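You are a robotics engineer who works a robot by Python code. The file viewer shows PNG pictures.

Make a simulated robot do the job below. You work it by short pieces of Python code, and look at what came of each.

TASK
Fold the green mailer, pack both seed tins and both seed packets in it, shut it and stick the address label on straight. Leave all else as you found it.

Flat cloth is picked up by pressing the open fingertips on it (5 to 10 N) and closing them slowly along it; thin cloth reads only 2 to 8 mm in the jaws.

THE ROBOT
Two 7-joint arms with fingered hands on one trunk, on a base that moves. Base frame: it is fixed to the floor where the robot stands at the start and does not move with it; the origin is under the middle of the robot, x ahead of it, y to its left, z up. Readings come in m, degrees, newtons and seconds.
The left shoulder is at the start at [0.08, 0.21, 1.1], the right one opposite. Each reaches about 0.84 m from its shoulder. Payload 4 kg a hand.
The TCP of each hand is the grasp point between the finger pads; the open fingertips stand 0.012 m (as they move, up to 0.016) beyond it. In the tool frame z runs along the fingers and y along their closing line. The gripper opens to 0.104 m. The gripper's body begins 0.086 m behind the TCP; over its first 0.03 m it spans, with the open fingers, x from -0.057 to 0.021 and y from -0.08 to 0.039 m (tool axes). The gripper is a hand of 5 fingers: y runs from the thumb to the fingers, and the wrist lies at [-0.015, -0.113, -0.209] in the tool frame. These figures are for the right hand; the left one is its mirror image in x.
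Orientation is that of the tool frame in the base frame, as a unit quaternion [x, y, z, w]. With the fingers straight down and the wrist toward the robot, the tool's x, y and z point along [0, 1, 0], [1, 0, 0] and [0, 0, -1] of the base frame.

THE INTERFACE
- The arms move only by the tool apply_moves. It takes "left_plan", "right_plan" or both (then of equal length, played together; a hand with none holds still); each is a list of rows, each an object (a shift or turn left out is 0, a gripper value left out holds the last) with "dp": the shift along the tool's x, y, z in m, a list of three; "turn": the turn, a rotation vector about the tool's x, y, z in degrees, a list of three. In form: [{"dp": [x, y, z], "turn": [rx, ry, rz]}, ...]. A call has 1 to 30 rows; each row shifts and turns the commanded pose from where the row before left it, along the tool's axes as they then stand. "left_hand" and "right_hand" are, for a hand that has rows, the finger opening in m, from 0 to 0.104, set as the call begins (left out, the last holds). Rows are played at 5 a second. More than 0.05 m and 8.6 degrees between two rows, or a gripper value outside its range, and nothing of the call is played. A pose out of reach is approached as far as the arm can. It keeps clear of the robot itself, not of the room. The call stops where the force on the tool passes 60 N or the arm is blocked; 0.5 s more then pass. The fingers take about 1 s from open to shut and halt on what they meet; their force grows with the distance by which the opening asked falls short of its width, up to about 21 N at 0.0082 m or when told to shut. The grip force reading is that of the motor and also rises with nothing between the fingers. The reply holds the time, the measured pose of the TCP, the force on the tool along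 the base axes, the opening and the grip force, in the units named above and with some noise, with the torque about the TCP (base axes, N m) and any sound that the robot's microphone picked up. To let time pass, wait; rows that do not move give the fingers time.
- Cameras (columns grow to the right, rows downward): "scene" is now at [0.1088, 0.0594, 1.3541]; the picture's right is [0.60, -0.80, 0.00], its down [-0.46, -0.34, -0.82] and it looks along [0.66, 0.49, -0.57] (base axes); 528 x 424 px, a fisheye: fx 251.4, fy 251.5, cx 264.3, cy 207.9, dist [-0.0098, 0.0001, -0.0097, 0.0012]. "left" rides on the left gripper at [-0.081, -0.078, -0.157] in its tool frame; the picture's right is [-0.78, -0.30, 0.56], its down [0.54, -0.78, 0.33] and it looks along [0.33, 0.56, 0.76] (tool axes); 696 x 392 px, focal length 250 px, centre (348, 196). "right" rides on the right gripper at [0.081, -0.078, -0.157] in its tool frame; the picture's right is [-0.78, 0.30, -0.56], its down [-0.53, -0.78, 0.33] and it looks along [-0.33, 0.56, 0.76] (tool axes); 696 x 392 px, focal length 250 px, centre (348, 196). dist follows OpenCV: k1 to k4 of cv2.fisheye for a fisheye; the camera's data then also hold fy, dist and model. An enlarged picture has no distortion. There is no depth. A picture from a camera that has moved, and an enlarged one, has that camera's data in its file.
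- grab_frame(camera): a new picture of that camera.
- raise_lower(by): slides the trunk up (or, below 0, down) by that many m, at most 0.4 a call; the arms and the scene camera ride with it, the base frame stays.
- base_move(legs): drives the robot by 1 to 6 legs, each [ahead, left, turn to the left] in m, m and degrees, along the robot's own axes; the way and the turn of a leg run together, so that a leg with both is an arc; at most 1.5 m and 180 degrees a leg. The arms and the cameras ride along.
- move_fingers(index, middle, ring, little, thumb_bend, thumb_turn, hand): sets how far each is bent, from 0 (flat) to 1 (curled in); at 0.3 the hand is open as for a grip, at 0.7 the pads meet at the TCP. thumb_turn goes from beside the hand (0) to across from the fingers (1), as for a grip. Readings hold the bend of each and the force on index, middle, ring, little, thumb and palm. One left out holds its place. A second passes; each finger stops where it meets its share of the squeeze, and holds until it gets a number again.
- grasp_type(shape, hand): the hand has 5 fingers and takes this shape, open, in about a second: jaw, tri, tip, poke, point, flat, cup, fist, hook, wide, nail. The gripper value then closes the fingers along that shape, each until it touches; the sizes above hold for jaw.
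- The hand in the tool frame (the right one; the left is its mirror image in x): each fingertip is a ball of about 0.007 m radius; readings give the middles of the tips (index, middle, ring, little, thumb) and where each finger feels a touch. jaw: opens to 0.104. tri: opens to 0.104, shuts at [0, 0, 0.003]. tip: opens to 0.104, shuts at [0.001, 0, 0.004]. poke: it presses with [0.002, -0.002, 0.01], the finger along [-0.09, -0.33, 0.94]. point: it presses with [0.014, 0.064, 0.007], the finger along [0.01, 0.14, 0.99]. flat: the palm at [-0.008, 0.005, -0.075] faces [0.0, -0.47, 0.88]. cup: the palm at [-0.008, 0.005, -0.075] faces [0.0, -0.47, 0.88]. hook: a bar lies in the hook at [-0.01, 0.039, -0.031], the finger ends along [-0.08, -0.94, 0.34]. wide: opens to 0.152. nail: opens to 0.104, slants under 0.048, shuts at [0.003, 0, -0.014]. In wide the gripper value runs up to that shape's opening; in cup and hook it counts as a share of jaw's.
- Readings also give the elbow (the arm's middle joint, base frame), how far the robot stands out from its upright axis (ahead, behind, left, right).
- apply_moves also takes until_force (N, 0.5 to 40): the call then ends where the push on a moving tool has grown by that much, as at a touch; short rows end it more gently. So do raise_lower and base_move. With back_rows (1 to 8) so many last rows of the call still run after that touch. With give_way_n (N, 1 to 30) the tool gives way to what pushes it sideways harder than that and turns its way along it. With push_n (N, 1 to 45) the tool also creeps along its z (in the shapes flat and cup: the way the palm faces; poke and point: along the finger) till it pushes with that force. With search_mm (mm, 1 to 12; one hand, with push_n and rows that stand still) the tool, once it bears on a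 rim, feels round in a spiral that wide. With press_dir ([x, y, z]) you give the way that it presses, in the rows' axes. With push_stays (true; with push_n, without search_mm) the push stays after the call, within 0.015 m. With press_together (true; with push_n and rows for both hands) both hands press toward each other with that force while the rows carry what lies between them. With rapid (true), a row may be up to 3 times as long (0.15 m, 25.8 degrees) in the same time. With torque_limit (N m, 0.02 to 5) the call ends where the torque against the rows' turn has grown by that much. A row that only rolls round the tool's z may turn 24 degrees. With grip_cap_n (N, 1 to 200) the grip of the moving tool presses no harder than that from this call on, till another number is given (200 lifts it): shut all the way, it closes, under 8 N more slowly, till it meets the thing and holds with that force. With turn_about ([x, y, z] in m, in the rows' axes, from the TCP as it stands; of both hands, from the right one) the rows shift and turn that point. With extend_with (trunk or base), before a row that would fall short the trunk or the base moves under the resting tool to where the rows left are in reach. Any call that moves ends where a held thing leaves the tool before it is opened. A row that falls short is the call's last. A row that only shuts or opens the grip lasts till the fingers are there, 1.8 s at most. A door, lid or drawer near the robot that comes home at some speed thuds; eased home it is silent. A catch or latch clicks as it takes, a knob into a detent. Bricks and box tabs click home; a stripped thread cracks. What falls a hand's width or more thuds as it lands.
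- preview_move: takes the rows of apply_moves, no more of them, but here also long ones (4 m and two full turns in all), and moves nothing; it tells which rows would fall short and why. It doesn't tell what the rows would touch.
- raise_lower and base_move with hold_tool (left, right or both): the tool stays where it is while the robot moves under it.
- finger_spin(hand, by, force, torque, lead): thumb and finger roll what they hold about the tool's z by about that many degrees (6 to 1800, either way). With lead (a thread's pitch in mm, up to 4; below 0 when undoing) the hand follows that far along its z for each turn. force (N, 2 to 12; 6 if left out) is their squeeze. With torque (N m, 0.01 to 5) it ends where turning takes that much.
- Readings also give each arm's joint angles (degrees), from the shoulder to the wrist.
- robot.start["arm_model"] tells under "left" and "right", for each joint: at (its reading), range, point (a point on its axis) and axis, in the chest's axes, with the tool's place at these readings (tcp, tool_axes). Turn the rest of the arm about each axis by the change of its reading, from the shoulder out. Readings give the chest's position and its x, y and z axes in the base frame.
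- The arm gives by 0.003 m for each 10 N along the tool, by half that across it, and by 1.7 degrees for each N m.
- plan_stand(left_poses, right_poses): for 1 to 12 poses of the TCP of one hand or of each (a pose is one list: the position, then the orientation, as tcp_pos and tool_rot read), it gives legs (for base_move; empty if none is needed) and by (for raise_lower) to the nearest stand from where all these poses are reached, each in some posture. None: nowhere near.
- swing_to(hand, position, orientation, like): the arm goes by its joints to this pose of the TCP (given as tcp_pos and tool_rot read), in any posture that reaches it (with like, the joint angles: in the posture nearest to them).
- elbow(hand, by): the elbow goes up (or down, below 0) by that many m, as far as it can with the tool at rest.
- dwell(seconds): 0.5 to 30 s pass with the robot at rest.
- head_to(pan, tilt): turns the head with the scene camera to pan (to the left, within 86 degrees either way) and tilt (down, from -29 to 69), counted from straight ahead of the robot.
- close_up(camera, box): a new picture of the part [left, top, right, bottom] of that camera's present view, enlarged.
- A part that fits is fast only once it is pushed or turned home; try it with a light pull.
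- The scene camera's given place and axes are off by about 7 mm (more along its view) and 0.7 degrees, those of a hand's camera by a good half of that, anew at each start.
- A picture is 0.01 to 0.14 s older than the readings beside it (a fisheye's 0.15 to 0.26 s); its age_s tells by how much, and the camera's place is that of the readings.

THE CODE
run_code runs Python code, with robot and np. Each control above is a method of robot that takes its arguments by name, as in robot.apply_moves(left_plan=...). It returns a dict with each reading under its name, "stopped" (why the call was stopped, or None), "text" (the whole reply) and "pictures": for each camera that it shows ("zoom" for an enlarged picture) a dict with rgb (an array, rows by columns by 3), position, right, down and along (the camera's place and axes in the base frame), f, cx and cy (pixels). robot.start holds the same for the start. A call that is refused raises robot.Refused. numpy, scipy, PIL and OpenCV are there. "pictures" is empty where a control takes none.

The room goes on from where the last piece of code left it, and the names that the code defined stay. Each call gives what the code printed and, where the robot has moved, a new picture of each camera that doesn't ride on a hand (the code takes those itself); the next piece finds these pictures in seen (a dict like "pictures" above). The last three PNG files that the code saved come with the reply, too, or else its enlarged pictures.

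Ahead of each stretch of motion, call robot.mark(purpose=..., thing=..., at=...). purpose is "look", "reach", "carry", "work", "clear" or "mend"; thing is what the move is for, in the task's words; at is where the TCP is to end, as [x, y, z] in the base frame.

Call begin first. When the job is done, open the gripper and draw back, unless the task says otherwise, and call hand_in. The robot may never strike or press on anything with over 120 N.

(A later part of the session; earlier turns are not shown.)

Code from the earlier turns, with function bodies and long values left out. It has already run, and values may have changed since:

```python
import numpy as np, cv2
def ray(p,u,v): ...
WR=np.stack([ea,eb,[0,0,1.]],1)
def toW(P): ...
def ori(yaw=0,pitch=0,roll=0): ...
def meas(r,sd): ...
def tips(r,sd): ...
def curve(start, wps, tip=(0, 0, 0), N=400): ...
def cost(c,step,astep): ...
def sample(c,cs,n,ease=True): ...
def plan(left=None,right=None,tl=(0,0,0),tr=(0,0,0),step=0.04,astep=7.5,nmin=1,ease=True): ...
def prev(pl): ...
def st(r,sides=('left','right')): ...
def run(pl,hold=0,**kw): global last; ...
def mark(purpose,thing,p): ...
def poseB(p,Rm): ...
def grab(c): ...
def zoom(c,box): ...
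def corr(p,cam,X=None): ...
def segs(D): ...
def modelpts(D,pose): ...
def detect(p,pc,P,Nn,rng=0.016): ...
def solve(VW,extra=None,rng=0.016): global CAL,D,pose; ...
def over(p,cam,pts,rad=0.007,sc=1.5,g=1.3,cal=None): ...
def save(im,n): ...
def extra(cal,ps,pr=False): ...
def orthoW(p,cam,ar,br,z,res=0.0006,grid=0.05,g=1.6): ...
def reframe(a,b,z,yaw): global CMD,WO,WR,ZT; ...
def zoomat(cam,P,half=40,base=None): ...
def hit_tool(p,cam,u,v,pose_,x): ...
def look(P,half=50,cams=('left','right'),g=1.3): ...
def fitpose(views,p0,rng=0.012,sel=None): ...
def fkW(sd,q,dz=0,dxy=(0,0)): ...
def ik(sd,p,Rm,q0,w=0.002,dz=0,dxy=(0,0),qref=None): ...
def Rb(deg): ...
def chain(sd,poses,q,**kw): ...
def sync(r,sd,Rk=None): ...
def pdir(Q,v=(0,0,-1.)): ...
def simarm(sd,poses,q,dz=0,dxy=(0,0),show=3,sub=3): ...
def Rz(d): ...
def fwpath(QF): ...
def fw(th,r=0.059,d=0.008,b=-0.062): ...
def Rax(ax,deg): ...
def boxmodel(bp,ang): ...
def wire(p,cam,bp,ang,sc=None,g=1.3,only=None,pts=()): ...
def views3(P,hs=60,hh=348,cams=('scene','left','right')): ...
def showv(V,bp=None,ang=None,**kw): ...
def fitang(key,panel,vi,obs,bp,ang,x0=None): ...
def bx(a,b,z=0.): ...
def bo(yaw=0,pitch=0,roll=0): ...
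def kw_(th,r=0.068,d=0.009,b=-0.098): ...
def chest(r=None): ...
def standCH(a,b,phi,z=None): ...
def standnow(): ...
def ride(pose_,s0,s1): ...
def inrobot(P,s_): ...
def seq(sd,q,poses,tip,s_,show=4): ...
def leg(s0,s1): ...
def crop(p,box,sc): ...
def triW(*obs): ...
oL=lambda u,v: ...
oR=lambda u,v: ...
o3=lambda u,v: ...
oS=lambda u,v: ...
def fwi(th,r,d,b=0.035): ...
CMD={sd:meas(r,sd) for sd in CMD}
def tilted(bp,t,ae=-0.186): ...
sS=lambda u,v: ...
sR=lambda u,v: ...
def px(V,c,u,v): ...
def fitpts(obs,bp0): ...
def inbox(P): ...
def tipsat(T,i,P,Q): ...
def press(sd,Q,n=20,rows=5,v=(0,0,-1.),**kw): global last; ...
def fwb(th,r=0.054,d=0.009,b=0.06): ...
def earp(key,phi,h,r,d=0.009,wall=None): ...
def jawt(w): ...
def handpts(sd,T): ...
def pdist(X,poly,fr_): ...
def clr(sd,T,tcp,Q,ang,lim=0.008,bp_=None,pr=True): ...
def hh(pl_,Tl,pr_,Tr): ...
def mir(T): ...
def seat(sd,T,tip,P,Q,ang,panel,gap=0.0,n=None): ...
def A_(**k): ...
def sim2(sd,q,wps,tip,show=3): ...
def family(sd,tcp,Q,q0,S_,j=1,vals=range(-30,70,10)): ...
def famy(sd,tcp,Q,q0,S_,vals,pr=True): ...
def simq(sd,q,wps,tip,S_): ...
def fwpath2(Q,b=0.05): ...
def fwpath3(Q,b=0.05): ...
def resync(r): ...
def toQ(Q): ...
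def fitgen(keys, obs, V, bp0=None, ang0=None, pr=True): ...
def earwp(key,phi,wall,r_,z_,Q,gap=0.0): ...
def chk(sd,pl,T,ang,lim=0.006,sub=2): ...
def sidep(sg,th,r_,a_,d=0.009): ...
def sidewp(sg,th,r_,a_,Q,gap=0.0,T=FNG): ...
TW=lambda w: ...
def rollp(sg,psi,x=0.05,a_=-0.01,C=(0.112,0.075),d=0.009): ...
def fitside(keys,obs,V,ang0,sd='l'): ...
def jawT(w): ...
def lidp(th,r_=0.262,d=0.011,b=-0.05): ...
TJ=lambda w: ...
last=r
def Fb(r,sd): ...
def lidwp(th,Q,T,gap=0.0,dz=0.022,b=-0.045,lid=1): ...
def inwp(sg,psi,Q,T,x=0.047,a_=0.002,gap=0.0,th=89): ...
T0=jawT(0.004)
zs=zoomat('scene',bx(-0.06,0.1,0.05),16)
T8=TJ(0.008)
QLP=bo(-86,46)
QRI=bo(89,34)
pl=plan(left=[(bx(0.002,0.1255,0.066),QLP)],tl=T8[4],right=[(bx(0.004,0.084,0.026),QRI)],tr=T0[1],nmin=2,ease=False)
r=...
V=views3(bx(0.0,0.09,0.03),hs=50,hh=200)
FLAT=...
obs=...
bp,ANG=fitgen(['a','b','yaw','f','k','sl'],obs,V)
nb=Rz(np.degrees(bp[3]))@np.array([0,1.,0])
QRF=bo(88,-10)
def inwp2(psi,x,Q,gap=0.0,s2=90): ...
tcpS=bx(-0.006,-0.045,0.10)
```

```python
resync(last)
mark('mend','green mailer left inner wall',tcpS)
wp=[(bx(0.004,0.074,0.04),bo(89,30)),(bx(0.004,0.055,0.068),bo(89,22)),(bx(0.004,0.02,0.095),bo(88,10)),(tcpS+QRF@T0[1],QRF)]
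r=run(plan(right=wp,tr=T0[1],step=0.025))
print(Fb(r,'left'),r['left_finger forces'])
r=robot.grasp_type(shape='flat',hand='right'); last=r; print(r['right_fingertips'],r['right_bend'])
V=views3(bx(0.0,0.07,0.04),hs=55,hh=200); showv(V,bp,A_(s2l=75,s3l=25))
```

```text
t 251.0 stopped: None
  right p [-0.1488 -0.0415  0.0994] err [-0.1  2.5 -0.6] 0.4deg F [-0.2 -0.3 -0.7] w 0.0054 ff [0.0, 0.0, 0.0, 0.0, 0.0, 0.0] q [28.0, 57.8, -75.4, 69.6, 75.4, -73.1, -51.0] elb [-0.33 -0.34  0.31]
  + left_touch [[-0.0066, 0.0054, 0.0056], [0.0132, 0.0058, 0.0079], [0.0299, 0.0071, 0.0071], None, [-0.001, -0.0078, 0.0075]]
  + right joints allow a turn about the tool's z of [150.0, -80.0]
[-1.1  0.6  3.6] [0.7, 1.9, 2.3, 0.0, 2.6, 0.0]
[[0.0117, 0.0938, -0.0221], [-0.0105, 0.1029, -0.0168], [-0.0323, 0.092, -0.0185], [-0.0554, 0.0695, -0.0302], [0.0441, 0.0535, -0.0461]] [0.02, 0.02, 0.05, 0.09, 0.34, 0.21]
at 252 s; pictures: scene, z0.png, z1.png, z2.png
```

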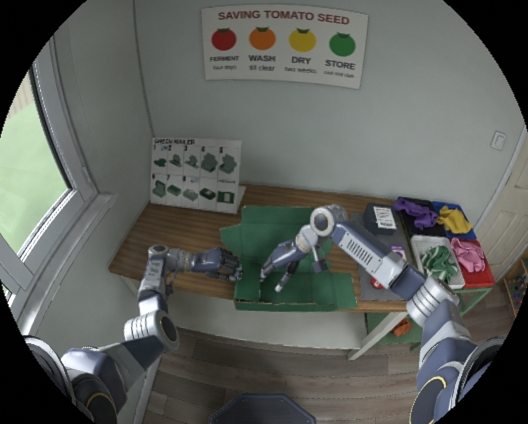

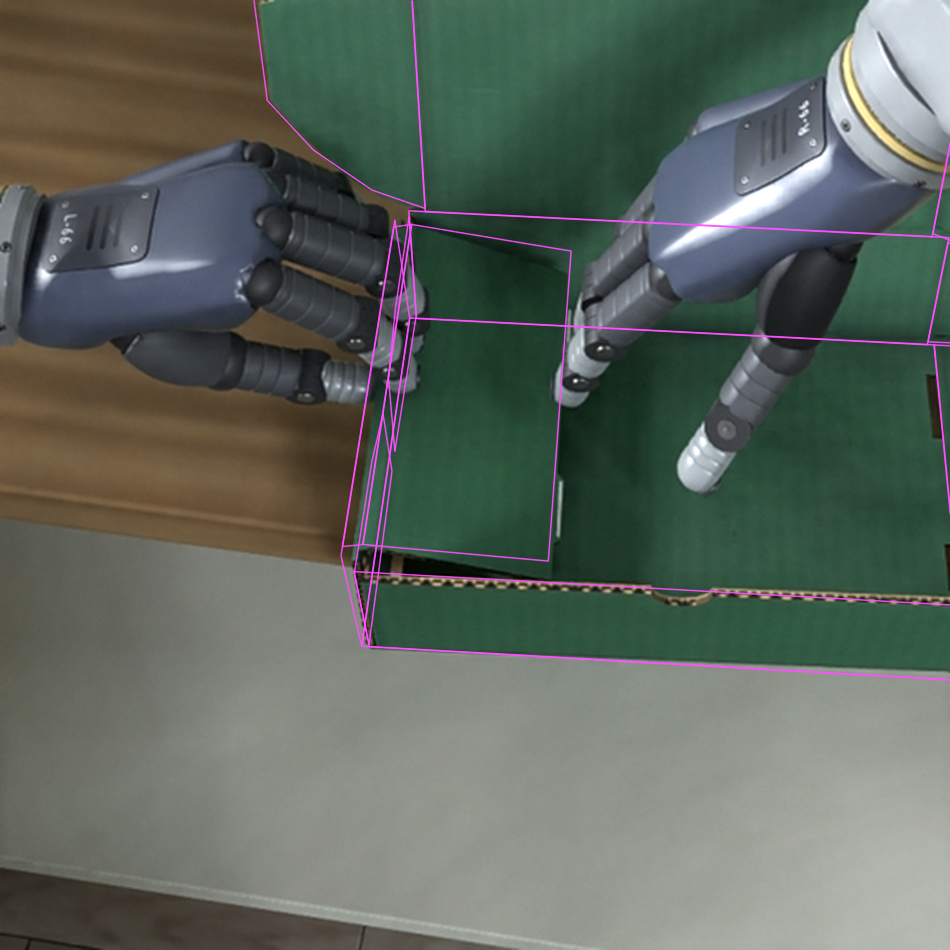

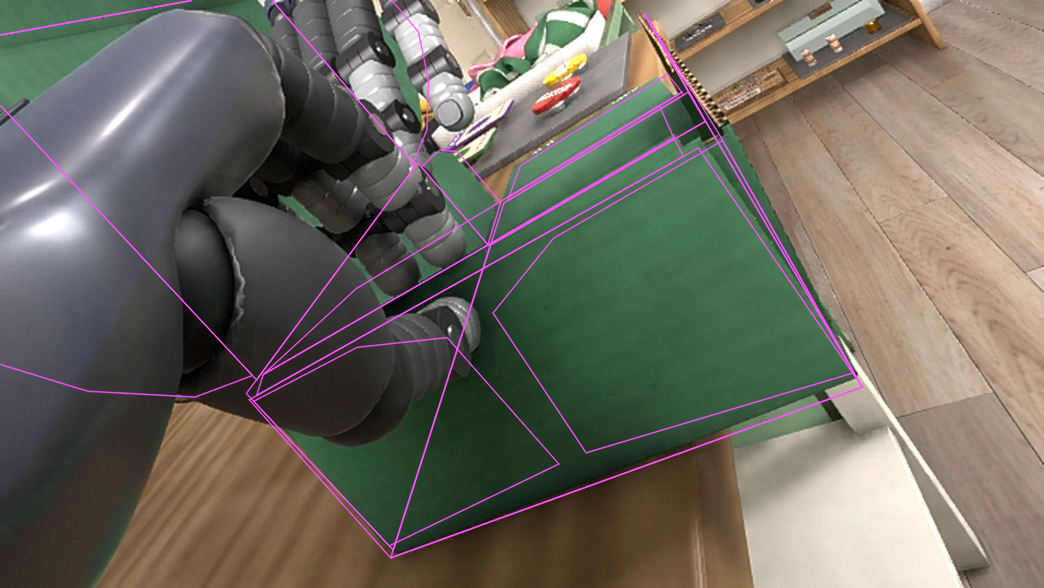

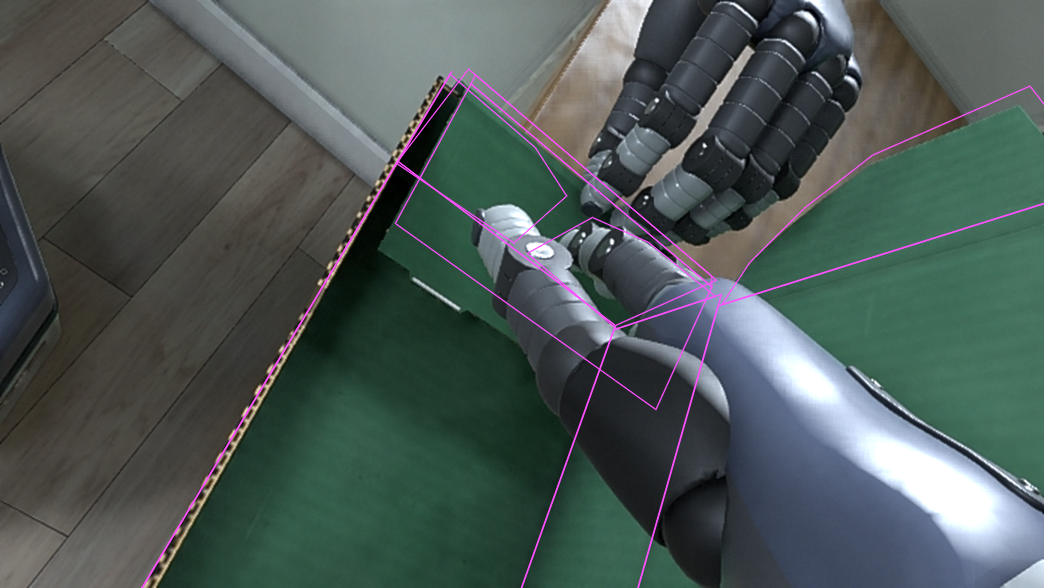

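```python
FLAT=np.array(last['right_fingertips']); print([inbox(t).round(3) for t in tips(last,'left')])
T20=TJ(0.021)
def inwp2(psi,x,Q,gap=0.0,s2=90):
    a=A_(sl=90,s2l=s2,s3l=psi-s2); P=rollp(1,psi,x,0.012,C=(0.108,0.071)); P[2]=max(P[2],0.0125)
    P=seat('right',FLAT,FLAT[1],P,Q,a,'s3l',gap,n=None if psi<150 else -nb); print(psi,inbox(P).round(3),clr('right',FLAT,P-Q@FLAT[1],Q,a,0.015)); return (P,Q)
IW=[inwp2(p_,x_,QRF,g_) for p_,x_,g_ in ((115,0.054,0),(135,0.058,0),(155,0.062,0))]
mark('work','green mailer left inner wall',bx(0.012,0.101,0.0125)-QRF@FLAT[1])
CMD['left']=meas(last,'left')
r=run(plan(right=IW[:2],tr=FLAT[1],step=0.018))
pl=plan(right=IW[2:],tr=FLAT[1],step=0.009,ease=False,left=[(bx(0.002,0.123,0.06),QLP)],tl=T20[4])
r=run(pl,left_hand=0.021)
print(Fb(r,'left'),r['left_finger forces'],Fb(r,'right'),[inbox(t).round(3) for t in tips(r,'right')],[inbox(t).round(3) for t in tips(r,'left')])
V=views3(bx(0.0,0.09,0.03),hs=50,hh=200); showv(V,bp,A_(s2l=95,s3l=60,sl=90))
```

```text
[array([-0.006,  0.103,  0.079]), array([0.012, 0.104, 0.079]), array([0.027, 0.109, 0.08 ]), array([0.042, 0.119, 0.089]), array([-0.001,  0.121,  0.064])]
115 [0.012 0.055 0.057] {'s3l': ('m7', 0)}
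135 [0.012 0.061 0.036] {'back': ('l7', 14), 's3l': ('m7', 0)}
155 [0.012 0.074 0.019] {'base': ('m7', 9), 'back': ('l7', 13), 's3l': ('m7', 0), 'bench': ('m7', 12)}
t 253.6 stopped: None
  right p [-0.1473 -0.0402  0.0373] err [-2.3  1.7 -0.5] 0.3deg F [ 0.1 -0.6  1.7] w 0.0001 ff [0.1, 1.1, 0.0, 0.0, 0.1, 0.0] q [25.5, 53.3, -77.0, 61.0, 74.6, -66.5, -57.5] elb [-0.34 -0.33  0.29]
  + left_touch [[-0.0056, 0.0038, 0.0054], [0.0109, 0.0051, 0.0051], [0.0269, 0.004, 0.0049], None, [-0.0003, -0.0076, 0.0075]]
  + right_touch [None, [-0.0059, 0.1154, -0.0198], None, None, None]
  + right joints allow a turn about the tool's z of [190.0, -60.0]
t 255.4 stopped: None
  left p [-0.1538  0.1129  0.0746] err [-0.5 -0.9 -1. ] 0.3deg F [-0.   1.7 -0.4] w 0.0208 ff [0.1, 0.0, 0.0, 0.0, 1.2, 0.0] q [6.5, 42.3, 20.6, 26.0, 62.7, -100.3, -114.9] elb [-0.43  0.22  0.24]
  right p [-0.1471 -0.0254  0.0192] err [-1.   2.7 -0.7] 0.3deg F [ 1.3 -1.3 -0.3] w 0.0001 ff [0.0, 1.4, 0.1, 0.0, 0.0, 0.0] q [22.2, 52.3, -76.7, 57.7, 74.0, -64.1, -57.8] elb [-0.34 -0.31  0.29]
  + left_touch [None, None, None, None, [-0.0005, -0.0154, 0.008]]
  + right_touch [None, [-0.0058, 0.1141, -0.0183], None, None, None]
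  + left joints allow a turn about the tool's z of [10.0, -250.0]
  + right joints allow a turn about the tool's z of [180.0, -50.0]
[ 0.1  1.7 -0.4] [0.1, 0.0, 0.0, 0.0, 1.2, 0.0] [ 1.2 -1.4 -0.3] [array([-0.012,  0.072,  0.025]), array([0.011, 0.082, 0.02 ]), array([0.032, 0.073, 0.026]), array([0.055, 0.053, 0.041]), array([-0.041,  0.039,  0.055])] [array([-0.003,  0.098,  0.084]), array([0.015, 0.1  , 0.083]), array([0.03 , 0.105, 0.084]), array([0.045, 0.114, 0.093]), array([0.003, 0.124, 0.058])]
at 255 s; pictures: scene, z0.png, z1.png, z2.png
```

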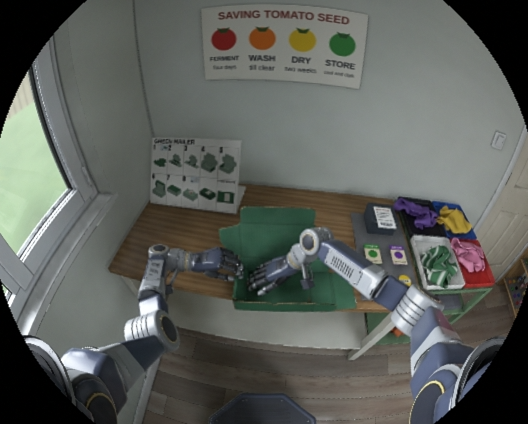

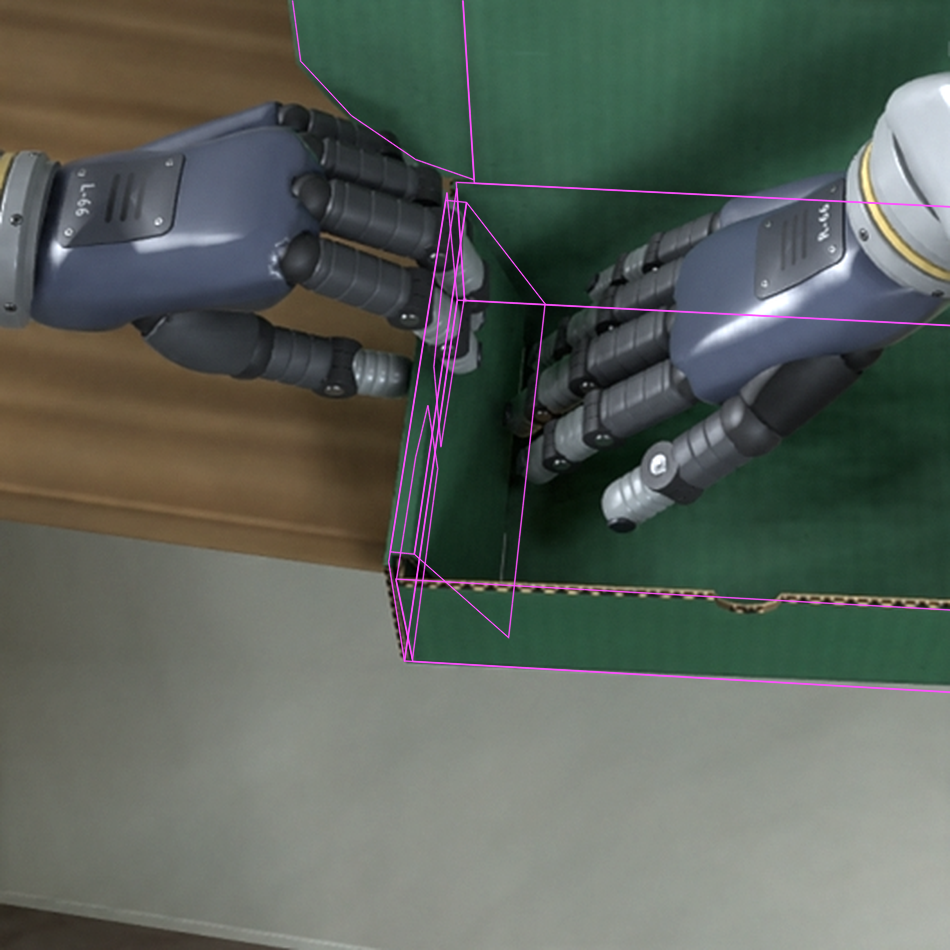

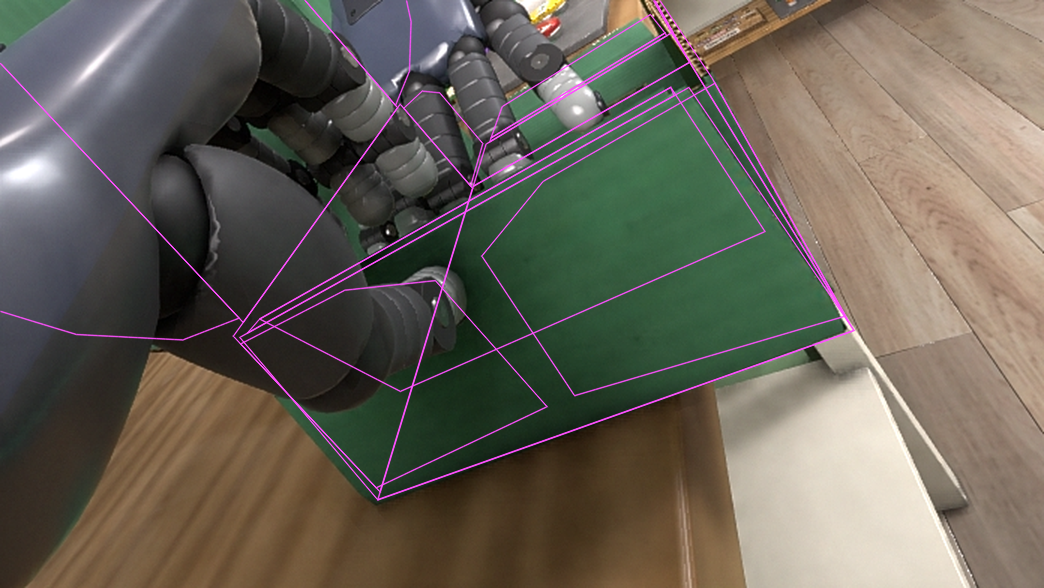

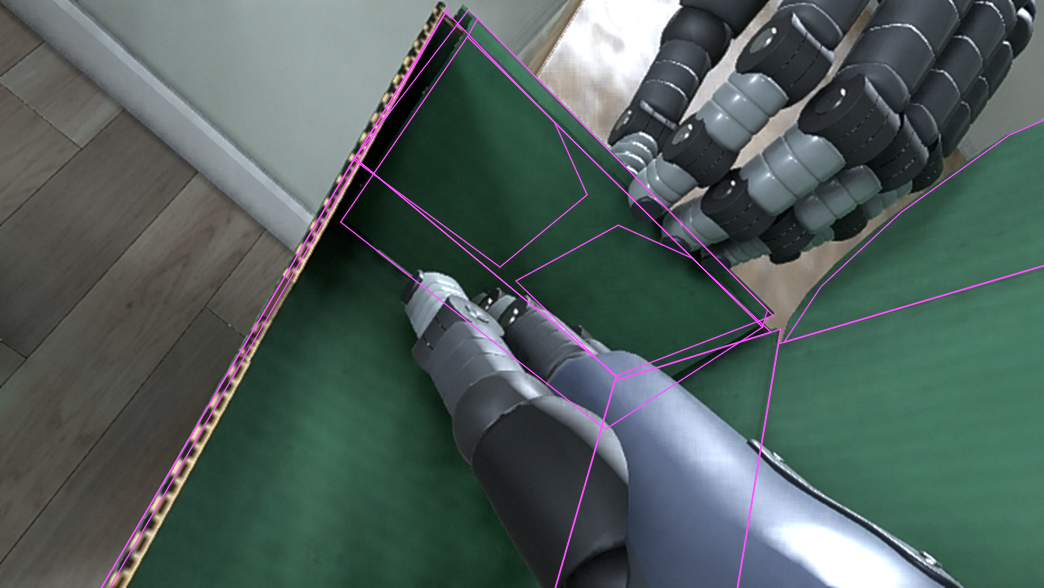

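```python
import inspect
V=views3(bx(0,0.09,0.03),60); showv(V)
st(last); print(tips(last,'right')); print(tips(last,'left'))
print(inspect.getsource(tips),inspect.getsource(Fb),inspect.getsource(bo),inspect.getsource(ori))
```

```text
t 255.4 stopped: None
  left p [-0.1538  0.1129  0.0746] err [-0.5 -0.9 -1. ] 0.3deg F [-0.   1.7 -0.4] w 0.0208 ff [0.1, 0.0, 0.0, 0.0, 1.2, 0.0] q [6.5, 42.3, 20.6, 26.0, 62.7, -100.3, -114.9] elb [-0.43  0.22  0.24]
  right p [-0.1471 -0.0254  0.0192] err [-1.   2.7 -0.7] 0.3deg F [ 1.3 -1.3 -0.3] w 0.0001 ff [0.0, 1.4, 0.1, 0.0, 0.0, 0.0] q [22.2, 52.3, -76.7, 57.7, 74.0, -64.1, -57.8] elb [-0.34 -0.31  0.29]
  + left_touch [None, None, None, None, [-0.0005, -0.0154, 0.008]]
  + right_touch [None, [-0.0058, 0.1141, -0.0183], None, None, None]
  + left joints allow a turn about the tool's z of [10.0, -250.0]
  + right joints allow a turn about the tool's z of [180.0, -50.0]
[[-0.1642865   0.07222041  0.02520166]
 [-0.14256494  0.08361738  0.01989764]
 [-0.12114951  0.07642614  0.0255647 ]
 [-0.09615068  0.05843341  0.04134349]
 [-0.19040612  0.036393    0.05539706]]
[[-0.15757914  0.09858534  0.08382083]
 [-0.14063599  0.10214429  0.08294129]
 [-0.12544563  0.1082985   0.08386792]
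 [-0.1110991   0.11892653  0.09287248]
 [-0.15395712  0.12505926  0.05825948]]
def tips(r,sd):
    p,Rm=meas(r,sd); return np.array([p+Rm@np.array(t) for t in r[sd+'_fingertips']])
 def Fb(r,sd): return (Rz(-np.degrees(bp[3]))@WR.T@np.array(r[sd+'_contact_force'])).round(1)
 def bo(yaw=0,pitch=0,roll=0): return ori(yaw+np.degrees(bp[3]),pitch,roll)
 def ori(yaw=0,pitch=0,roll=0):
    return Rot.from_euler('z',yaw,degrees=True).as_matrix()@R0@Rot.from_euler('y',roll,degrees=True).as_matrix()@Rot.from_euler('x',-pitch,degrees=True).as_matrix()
at 255 s; pictures: z0.png, z1.png, z2.png
```

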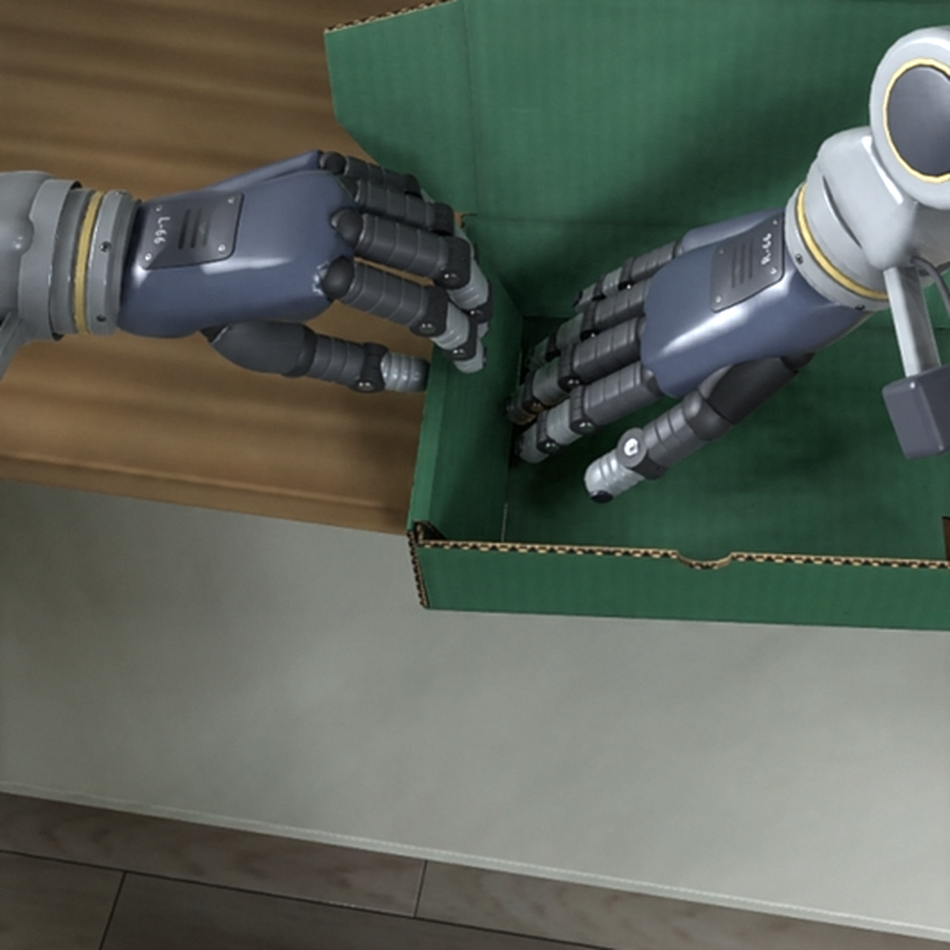

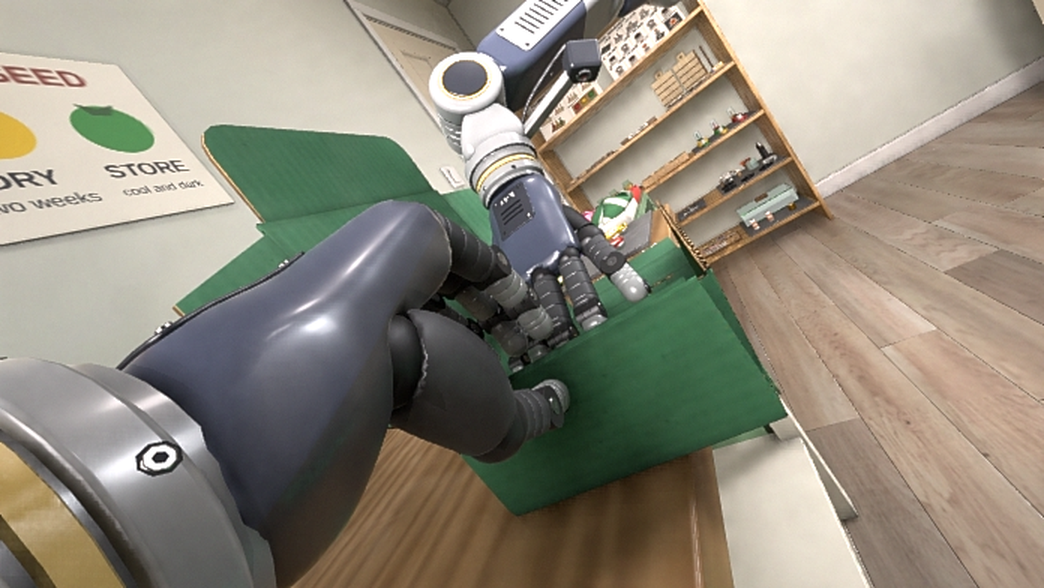

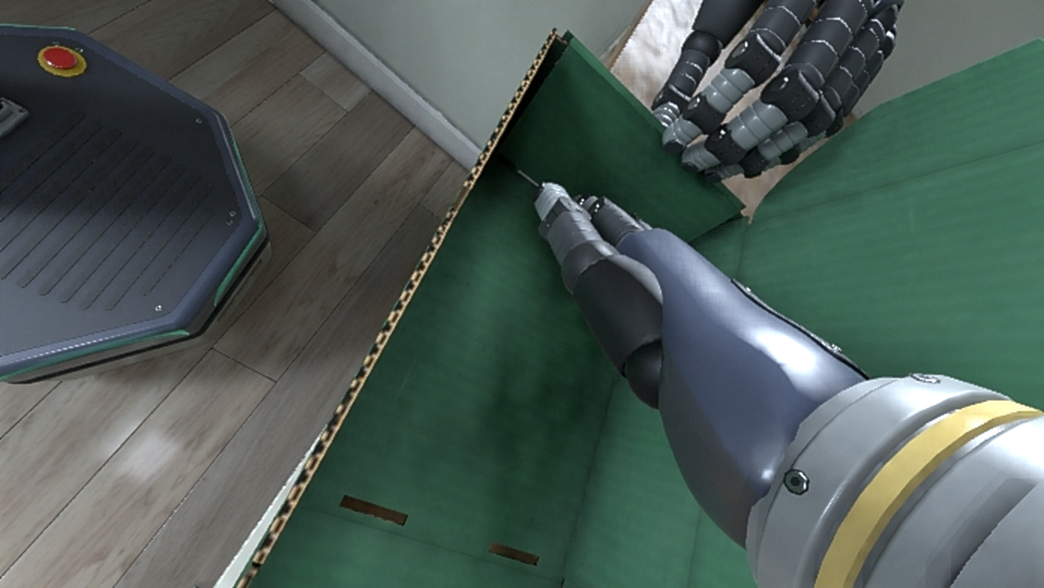

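```python
mark('work','left inner wall of the mailer',bx(0.011,0.104,0.0135)-QRF@FLAT[1])
pl=plan(right=[(bx(0.011,0.082,0.0135),QRF),(bx(0.011,0.104,0.0135),QRF)],tr=FLAT[1],step=0.005)
r=run(pl,until_force=14)
st(r,['left'])
print(inbox(tips(r,'right')[1]).round(4),inbox(tips(r,'left')[4]).round(4),Fb(r,'right'),Fb(r,'left'))
V=views3(bx(0,0.09,0.03),45); showv(V)
```

```text
t 257.3 stopped: stopped in row 7 (right hand): the force on the tool changed by as much as was asked; the commanded pose now lies on the row's line, as far along as the tool got
  right p [-0.1486 -0.0122  0.0144] err [0. 0. 0.] 0.0deg F [-0.5 -5.5  0.9] w 0.0001 ff [0.0, 5.4, 0.0, 0.0, 0.0, 0.1] q [20.6, 51.9, -76.9, 56.4, 74.9, -61.8, -57.7] elb [-0.34 -0.31  0.28]
  + left_touch [None, None, None, None, [0.0003, -0.0116, 0.0059]]
  + right_touch [None, [-0.0062, 0.1125, -0.0177], None, None, None]
  + right joints allow a turn about the tool's z of [170.0, -50.0]
  + stopped in row 7 (right hand) the force on the tool changed by as much as was asked; the commanded pose now lies on the row's line, as far along as the tool got
t 257.3 stopped: stopped in row 7 (right hand): the force on the tool changed by as much as was asked; the commanded pose now lies on the row's line, as far along as the tool got
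  left p [-0.1544  0.1175  0.0744] err [-1.   3.7 -1.2] 0.8deg F [0.  4.7 0.1] w 0.0204 ff [0.0, 0.0, 0.1, 0.1, 4.8, 0.0] q [6.9, 42.3, 20.5, 26.5, 62.4, -100.5, -114.8] elb [-0.44  0.22  0.24]
  + left_touch [None, None, None, None, [0.0003, -0.0116, 0.0059]]
  + right_touch [None, [-0.0062, 0.1125, -0.0177], None, None, None]
  + right joints allow a turn about the tool's z of [170.0, -50.0]
  + stopped in row 7 (right hand) the force on the tool changed by as much as was asked; the commanded pose now lies on the row's line, as far along as the tool got
[0.0115 0.0915 0.0153] [0.0011 0.1253 0.0616] [-0.9 -5.4  0.9] [0.4 4.6 0.1]
at 257 s; pictures: scene, z0.png, z1.png, z2.png
```

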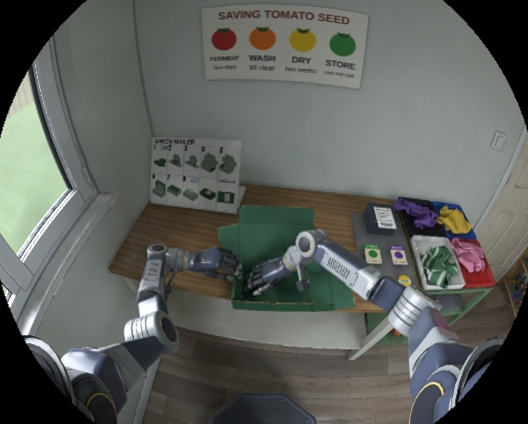

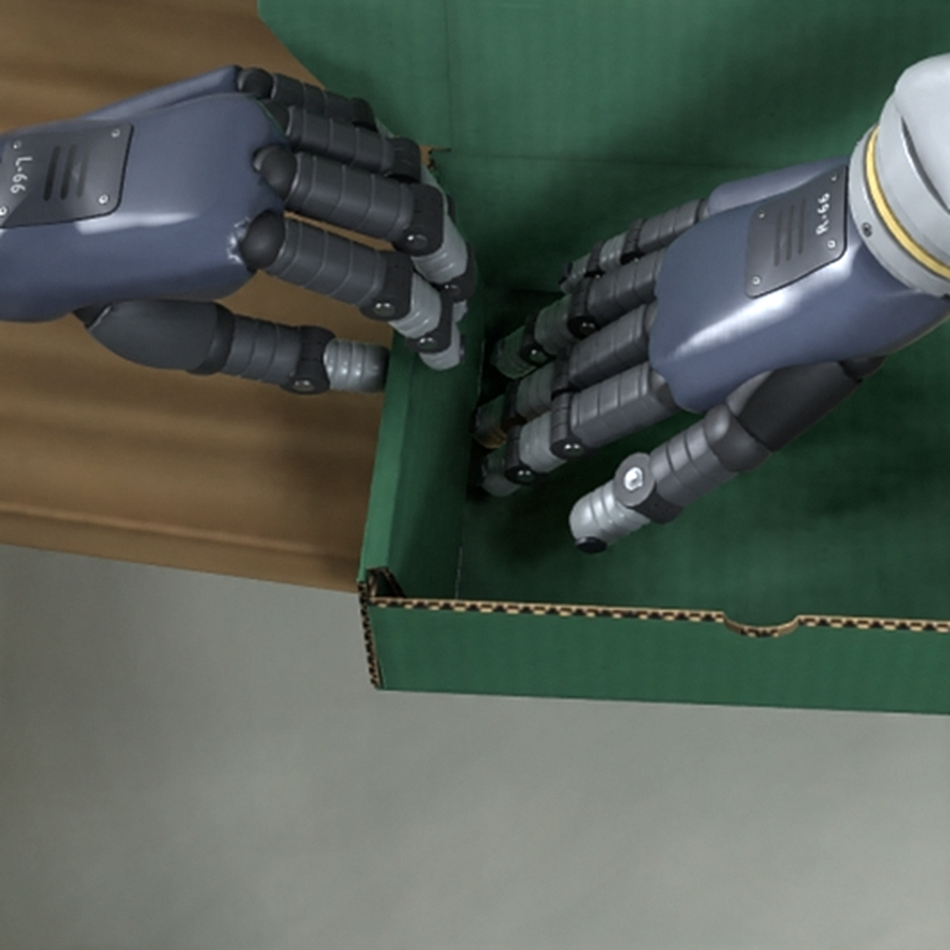

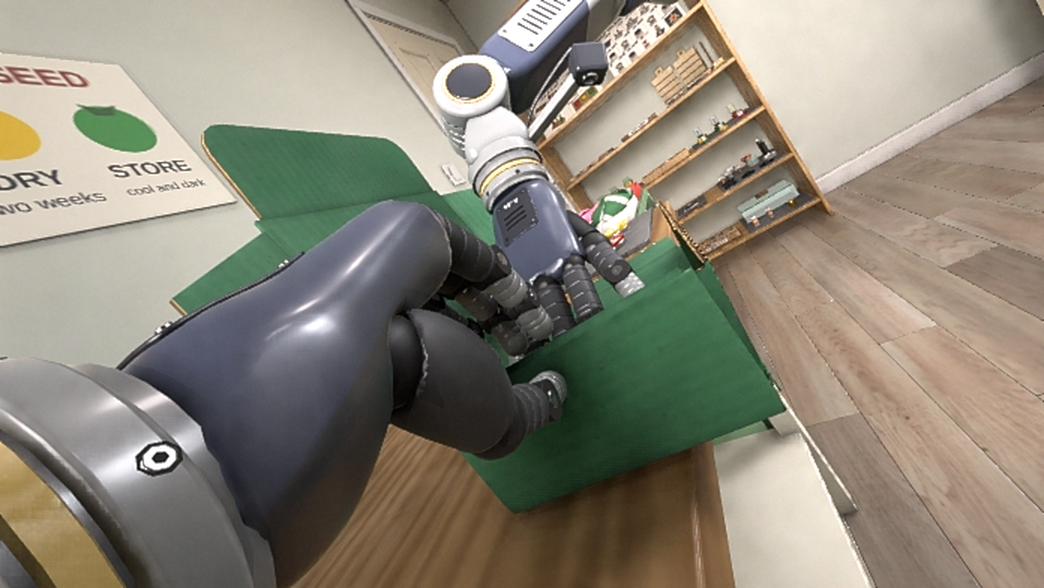

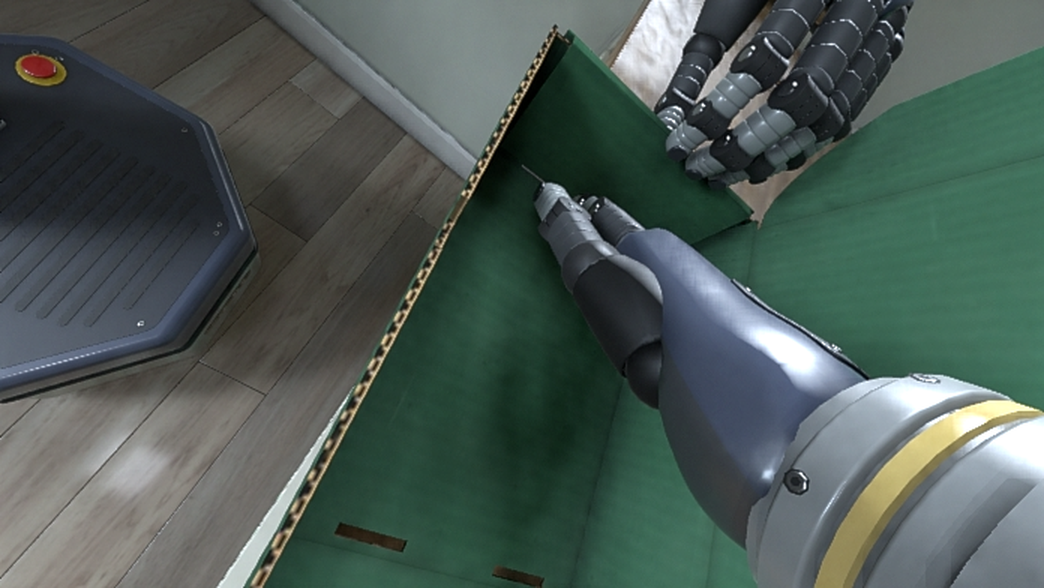

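```python
V={'scene':zoomat('scene',bx(-0.06,0.108,0.05),22),'right':zoomat('right',bx(-0.06,0.105,0.04),70),'left':zoomat('left',bx(-0.06,0.117,0.05),90)}
for i,(c,p) in enumerate(V.items()): save(over(p,c,[],sc=1.8 if c=='scene' else 1.5,g=1.9),'z%d.png'%i)
```

```text
at 257 s; pictures: z0.png, z1.png, z2.png
```

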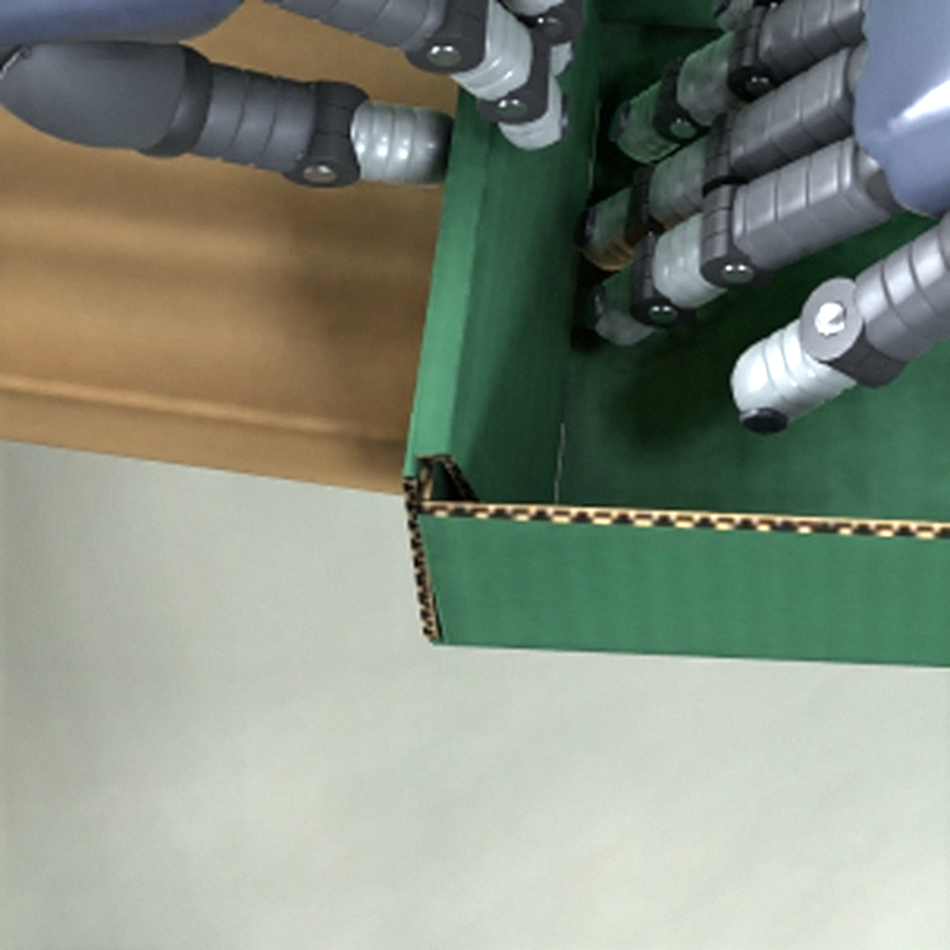

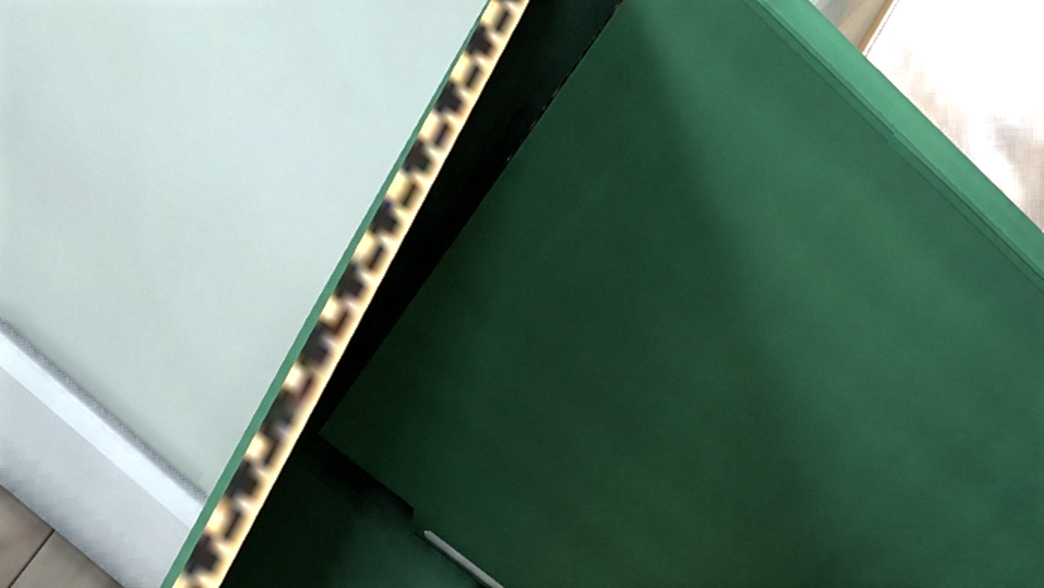

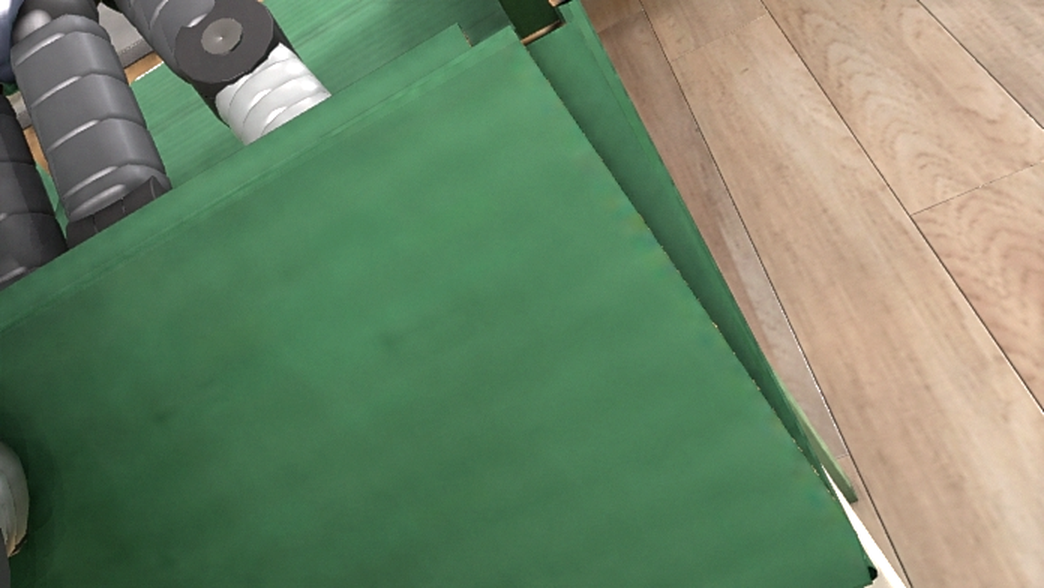

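```python
def onz(V,c,u,v,z):
    _,p,uu,vv=px(V,c,u,v); pc=corr(p,c); d=WR.T@ray(pc,uu,vv); o=toW(pc['position']); return o+d*(z-o[2])/d[2]
for c,u,v,z in [('right',427,533,0.002),('right',500,586,0.002),('right',318,432,0.005),('right',413,510,0.005),('scene',563,425,0.002),('scene',557,500,0.002),('scene',597,110,0.002),('scene',440,643,0.001),('scene',430,637,0.001),('scene',412,470,0.074),('scene',450,457,0.072)]:
    print(c,u,v,inbox(onz(V,c,u,v,z)).round(4))
for c in V: print(c,inbox(toW(corr(V[c],c)['position'])).round(3))
V={'scene':zoomat('scene',bx(-0.0,0.108,0.02),22),'right':zoomat('right',bx(-0.04,0.10,0.003),40),'left':zoomat('left',bx(0.0,0.117,0.0),200)}
for i,(c,p) in enumerate(V.items()): save(over(p,c,[],sc=1.8 if c=='scene' else 1.5,g=2.2),'z%d.png'%i)
```

```text
right 427 533 [-0.0497  0.1038  0.002 ]
right 500 586 [-0.0378  0.1044  0.002 ]
right 318 432 [-0.0684  0.103   0.005 ]
right 413 510 [-0.0534  0.1026  0.005 ]
scene 563 425 [-0.0251  0.101   0.002 ]
scene 557 500 [-0.0418  0.1002  0.002 ]
scene 597 110 [0.0521 0.1026 0.002 ]
scene 440 643 [-0.0732  0.1205  0.001 ]
scene 430 637 [-0.072   0.1227  0.001 ]
scene 412 470 [-0.0734  0.1203  0.074 ]
scene 450 457 [-0.0693  0.1137  0.072 ]
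scene [-0.399  0.018  0.72 ]
right [-0.093 -0.065  0.188]
left [-0.08   0.269  0.129]
at 257 s; pictures: z0.png, z1.png, z2.png
```

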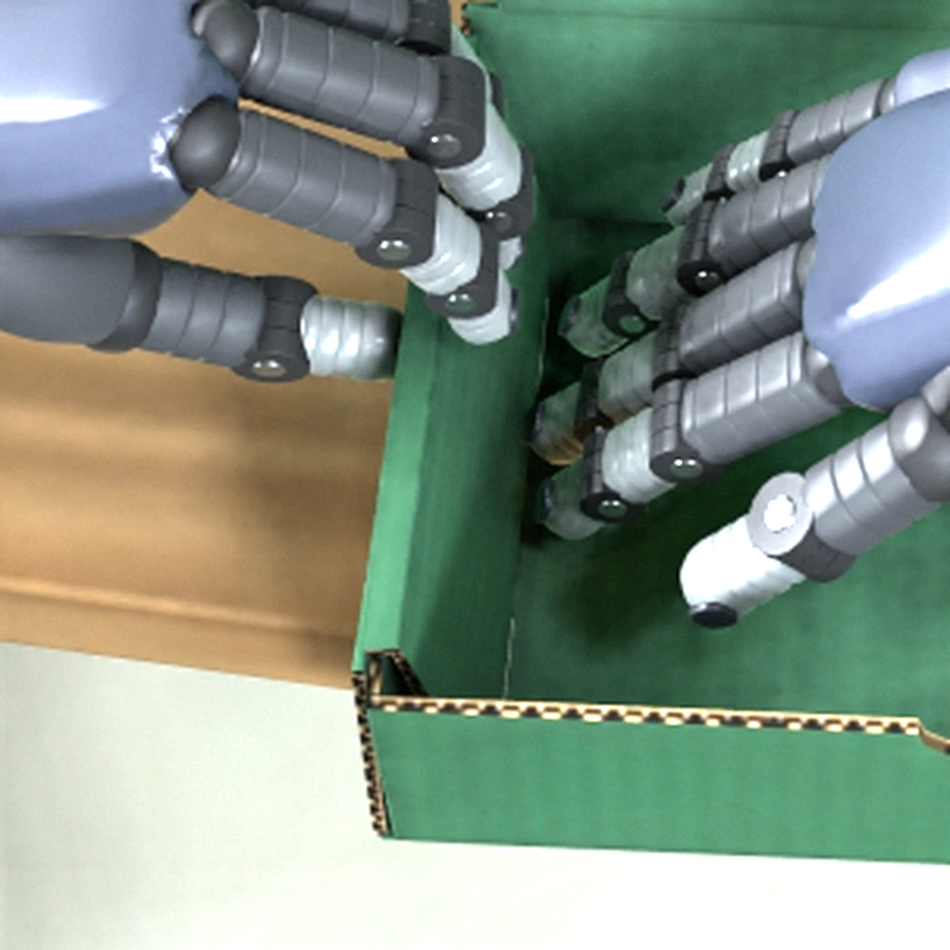

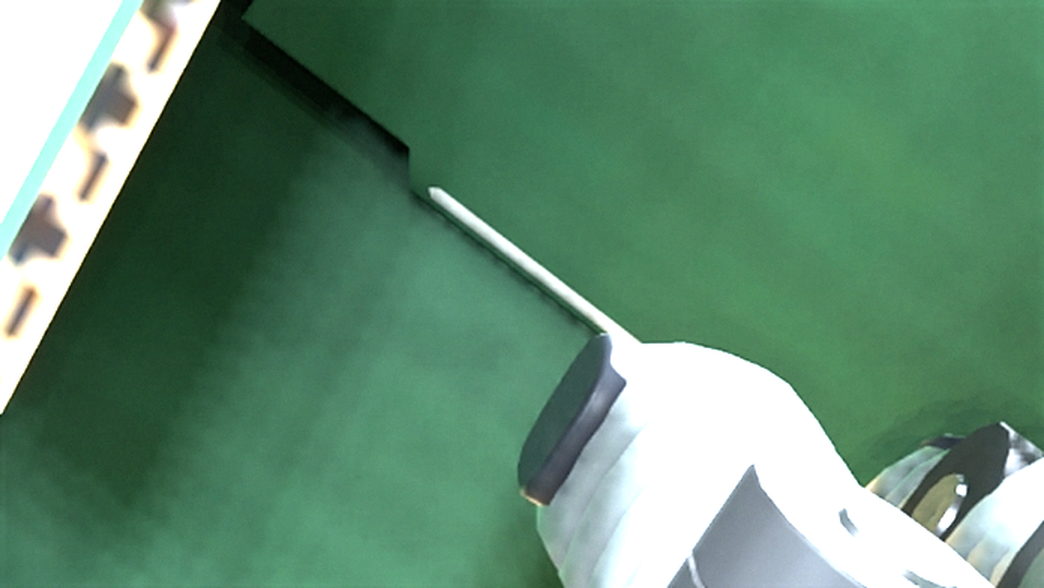

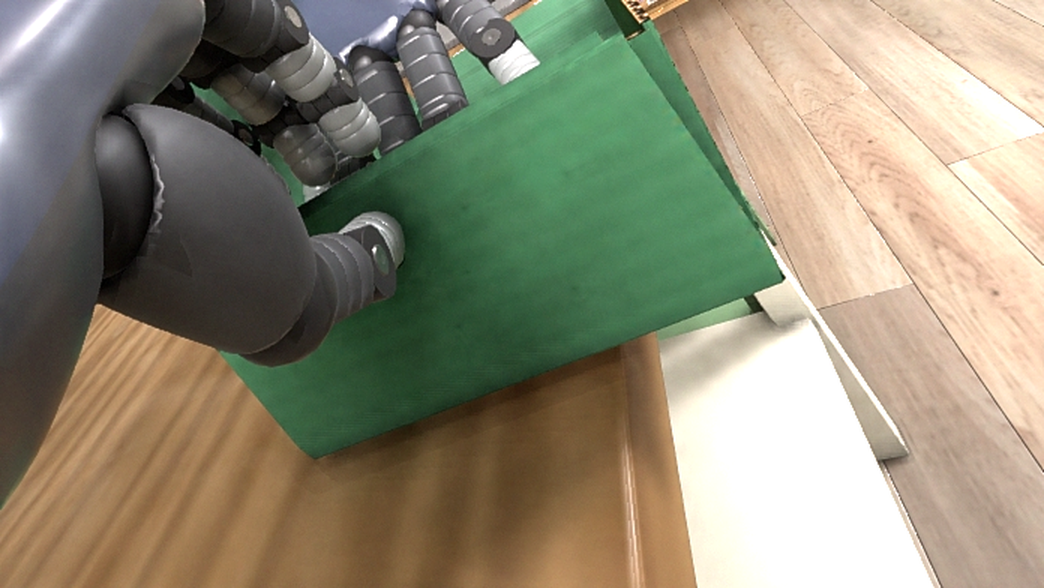

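```python
print(inbox(CMD['right'][0]+CMD['right'][1]@FLAT[1]),inbox(CMD['left'][0]))
mark('work','left inner wall of the mailer',bx(0.011,0.116,0.0135)-QRF@FLAT[1])
pl=plan(right=[(bx(0.011,0.116,0.0135),QRF)],tr=FLAT[1],step=0.004,left=[(CMD['left'][0]+np.array([0,0,-0.003]),CMD['left'][1])])
r=run(pl,until_force=22)
print(inbox(tips(r,'right')[1]).round(4),inbox(tips(r,'left')[4]).round(4),Fb(r,'right'),Fb(r,'left'))
V={'scene':zoomat('scene',bx(-0.0,0.108,0.02),22),'right':zoomat('right',bx(-0.02,0.10,0.02),100),'left':zoomat('left',bx(0.0,0.117,0.0),200)}
for i,(c,p) in enumerate(V.items()): save(over(p,c,[],sc=1.8 if c=='scene' else 1.5,g=2.0),'z%d.png'%i)
```

```text
[0.01126126 0.09038125 0.01495803] [0.00284271 0.11254326 0.07558733]
t 259.5 stopped: None
  left p [-0.1552  0.1209  0.0743] err [-1.8  7.2  1.7] 1.0deg F [-1.2 11.9  1.6] w 0.0203 ff [0.0, 0.0, 0.0, 0.0, 11.8, 0.0] q [7.4, 42.5, 20.4, 25.9, 62.2, -100.4, -115.3] elb [-0.43  0.23  0.24]
  right p [-0.1498  0.0081  0.0147] err [ 0.9 -5.1 -0.1] 0.7deg F [  0.3 -13.8   2.5] w 0.0001 ff [0.1, 13.8, 0.0, 0.1, 0.0, 0.0] q [15.9, 52.9, -76.1, 54.1, 74.0, -61.3, -54.7] elb [-0.33 -0.29  0.29]
  + left_touch [None, None, None, None, [-0.0003, -0.0158, 0.0074]]
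  + right_touch [None, [-0.0055, 0.11, -0.0143], None, None, None]
  + left joints allow a turn about the tool's z of [10.0, -250.0]
  + right joints allow a turn about the tool's z of [160.0, -40.0]
[0.0122 0.1095 0.0128] [0.0016 0.1317 0.0579] [ -0.8 -13.8   2.5] [-0.1 11.9  1.6]
at 260 s; pictures: scene, z0.png, z1.png, z2.png
```

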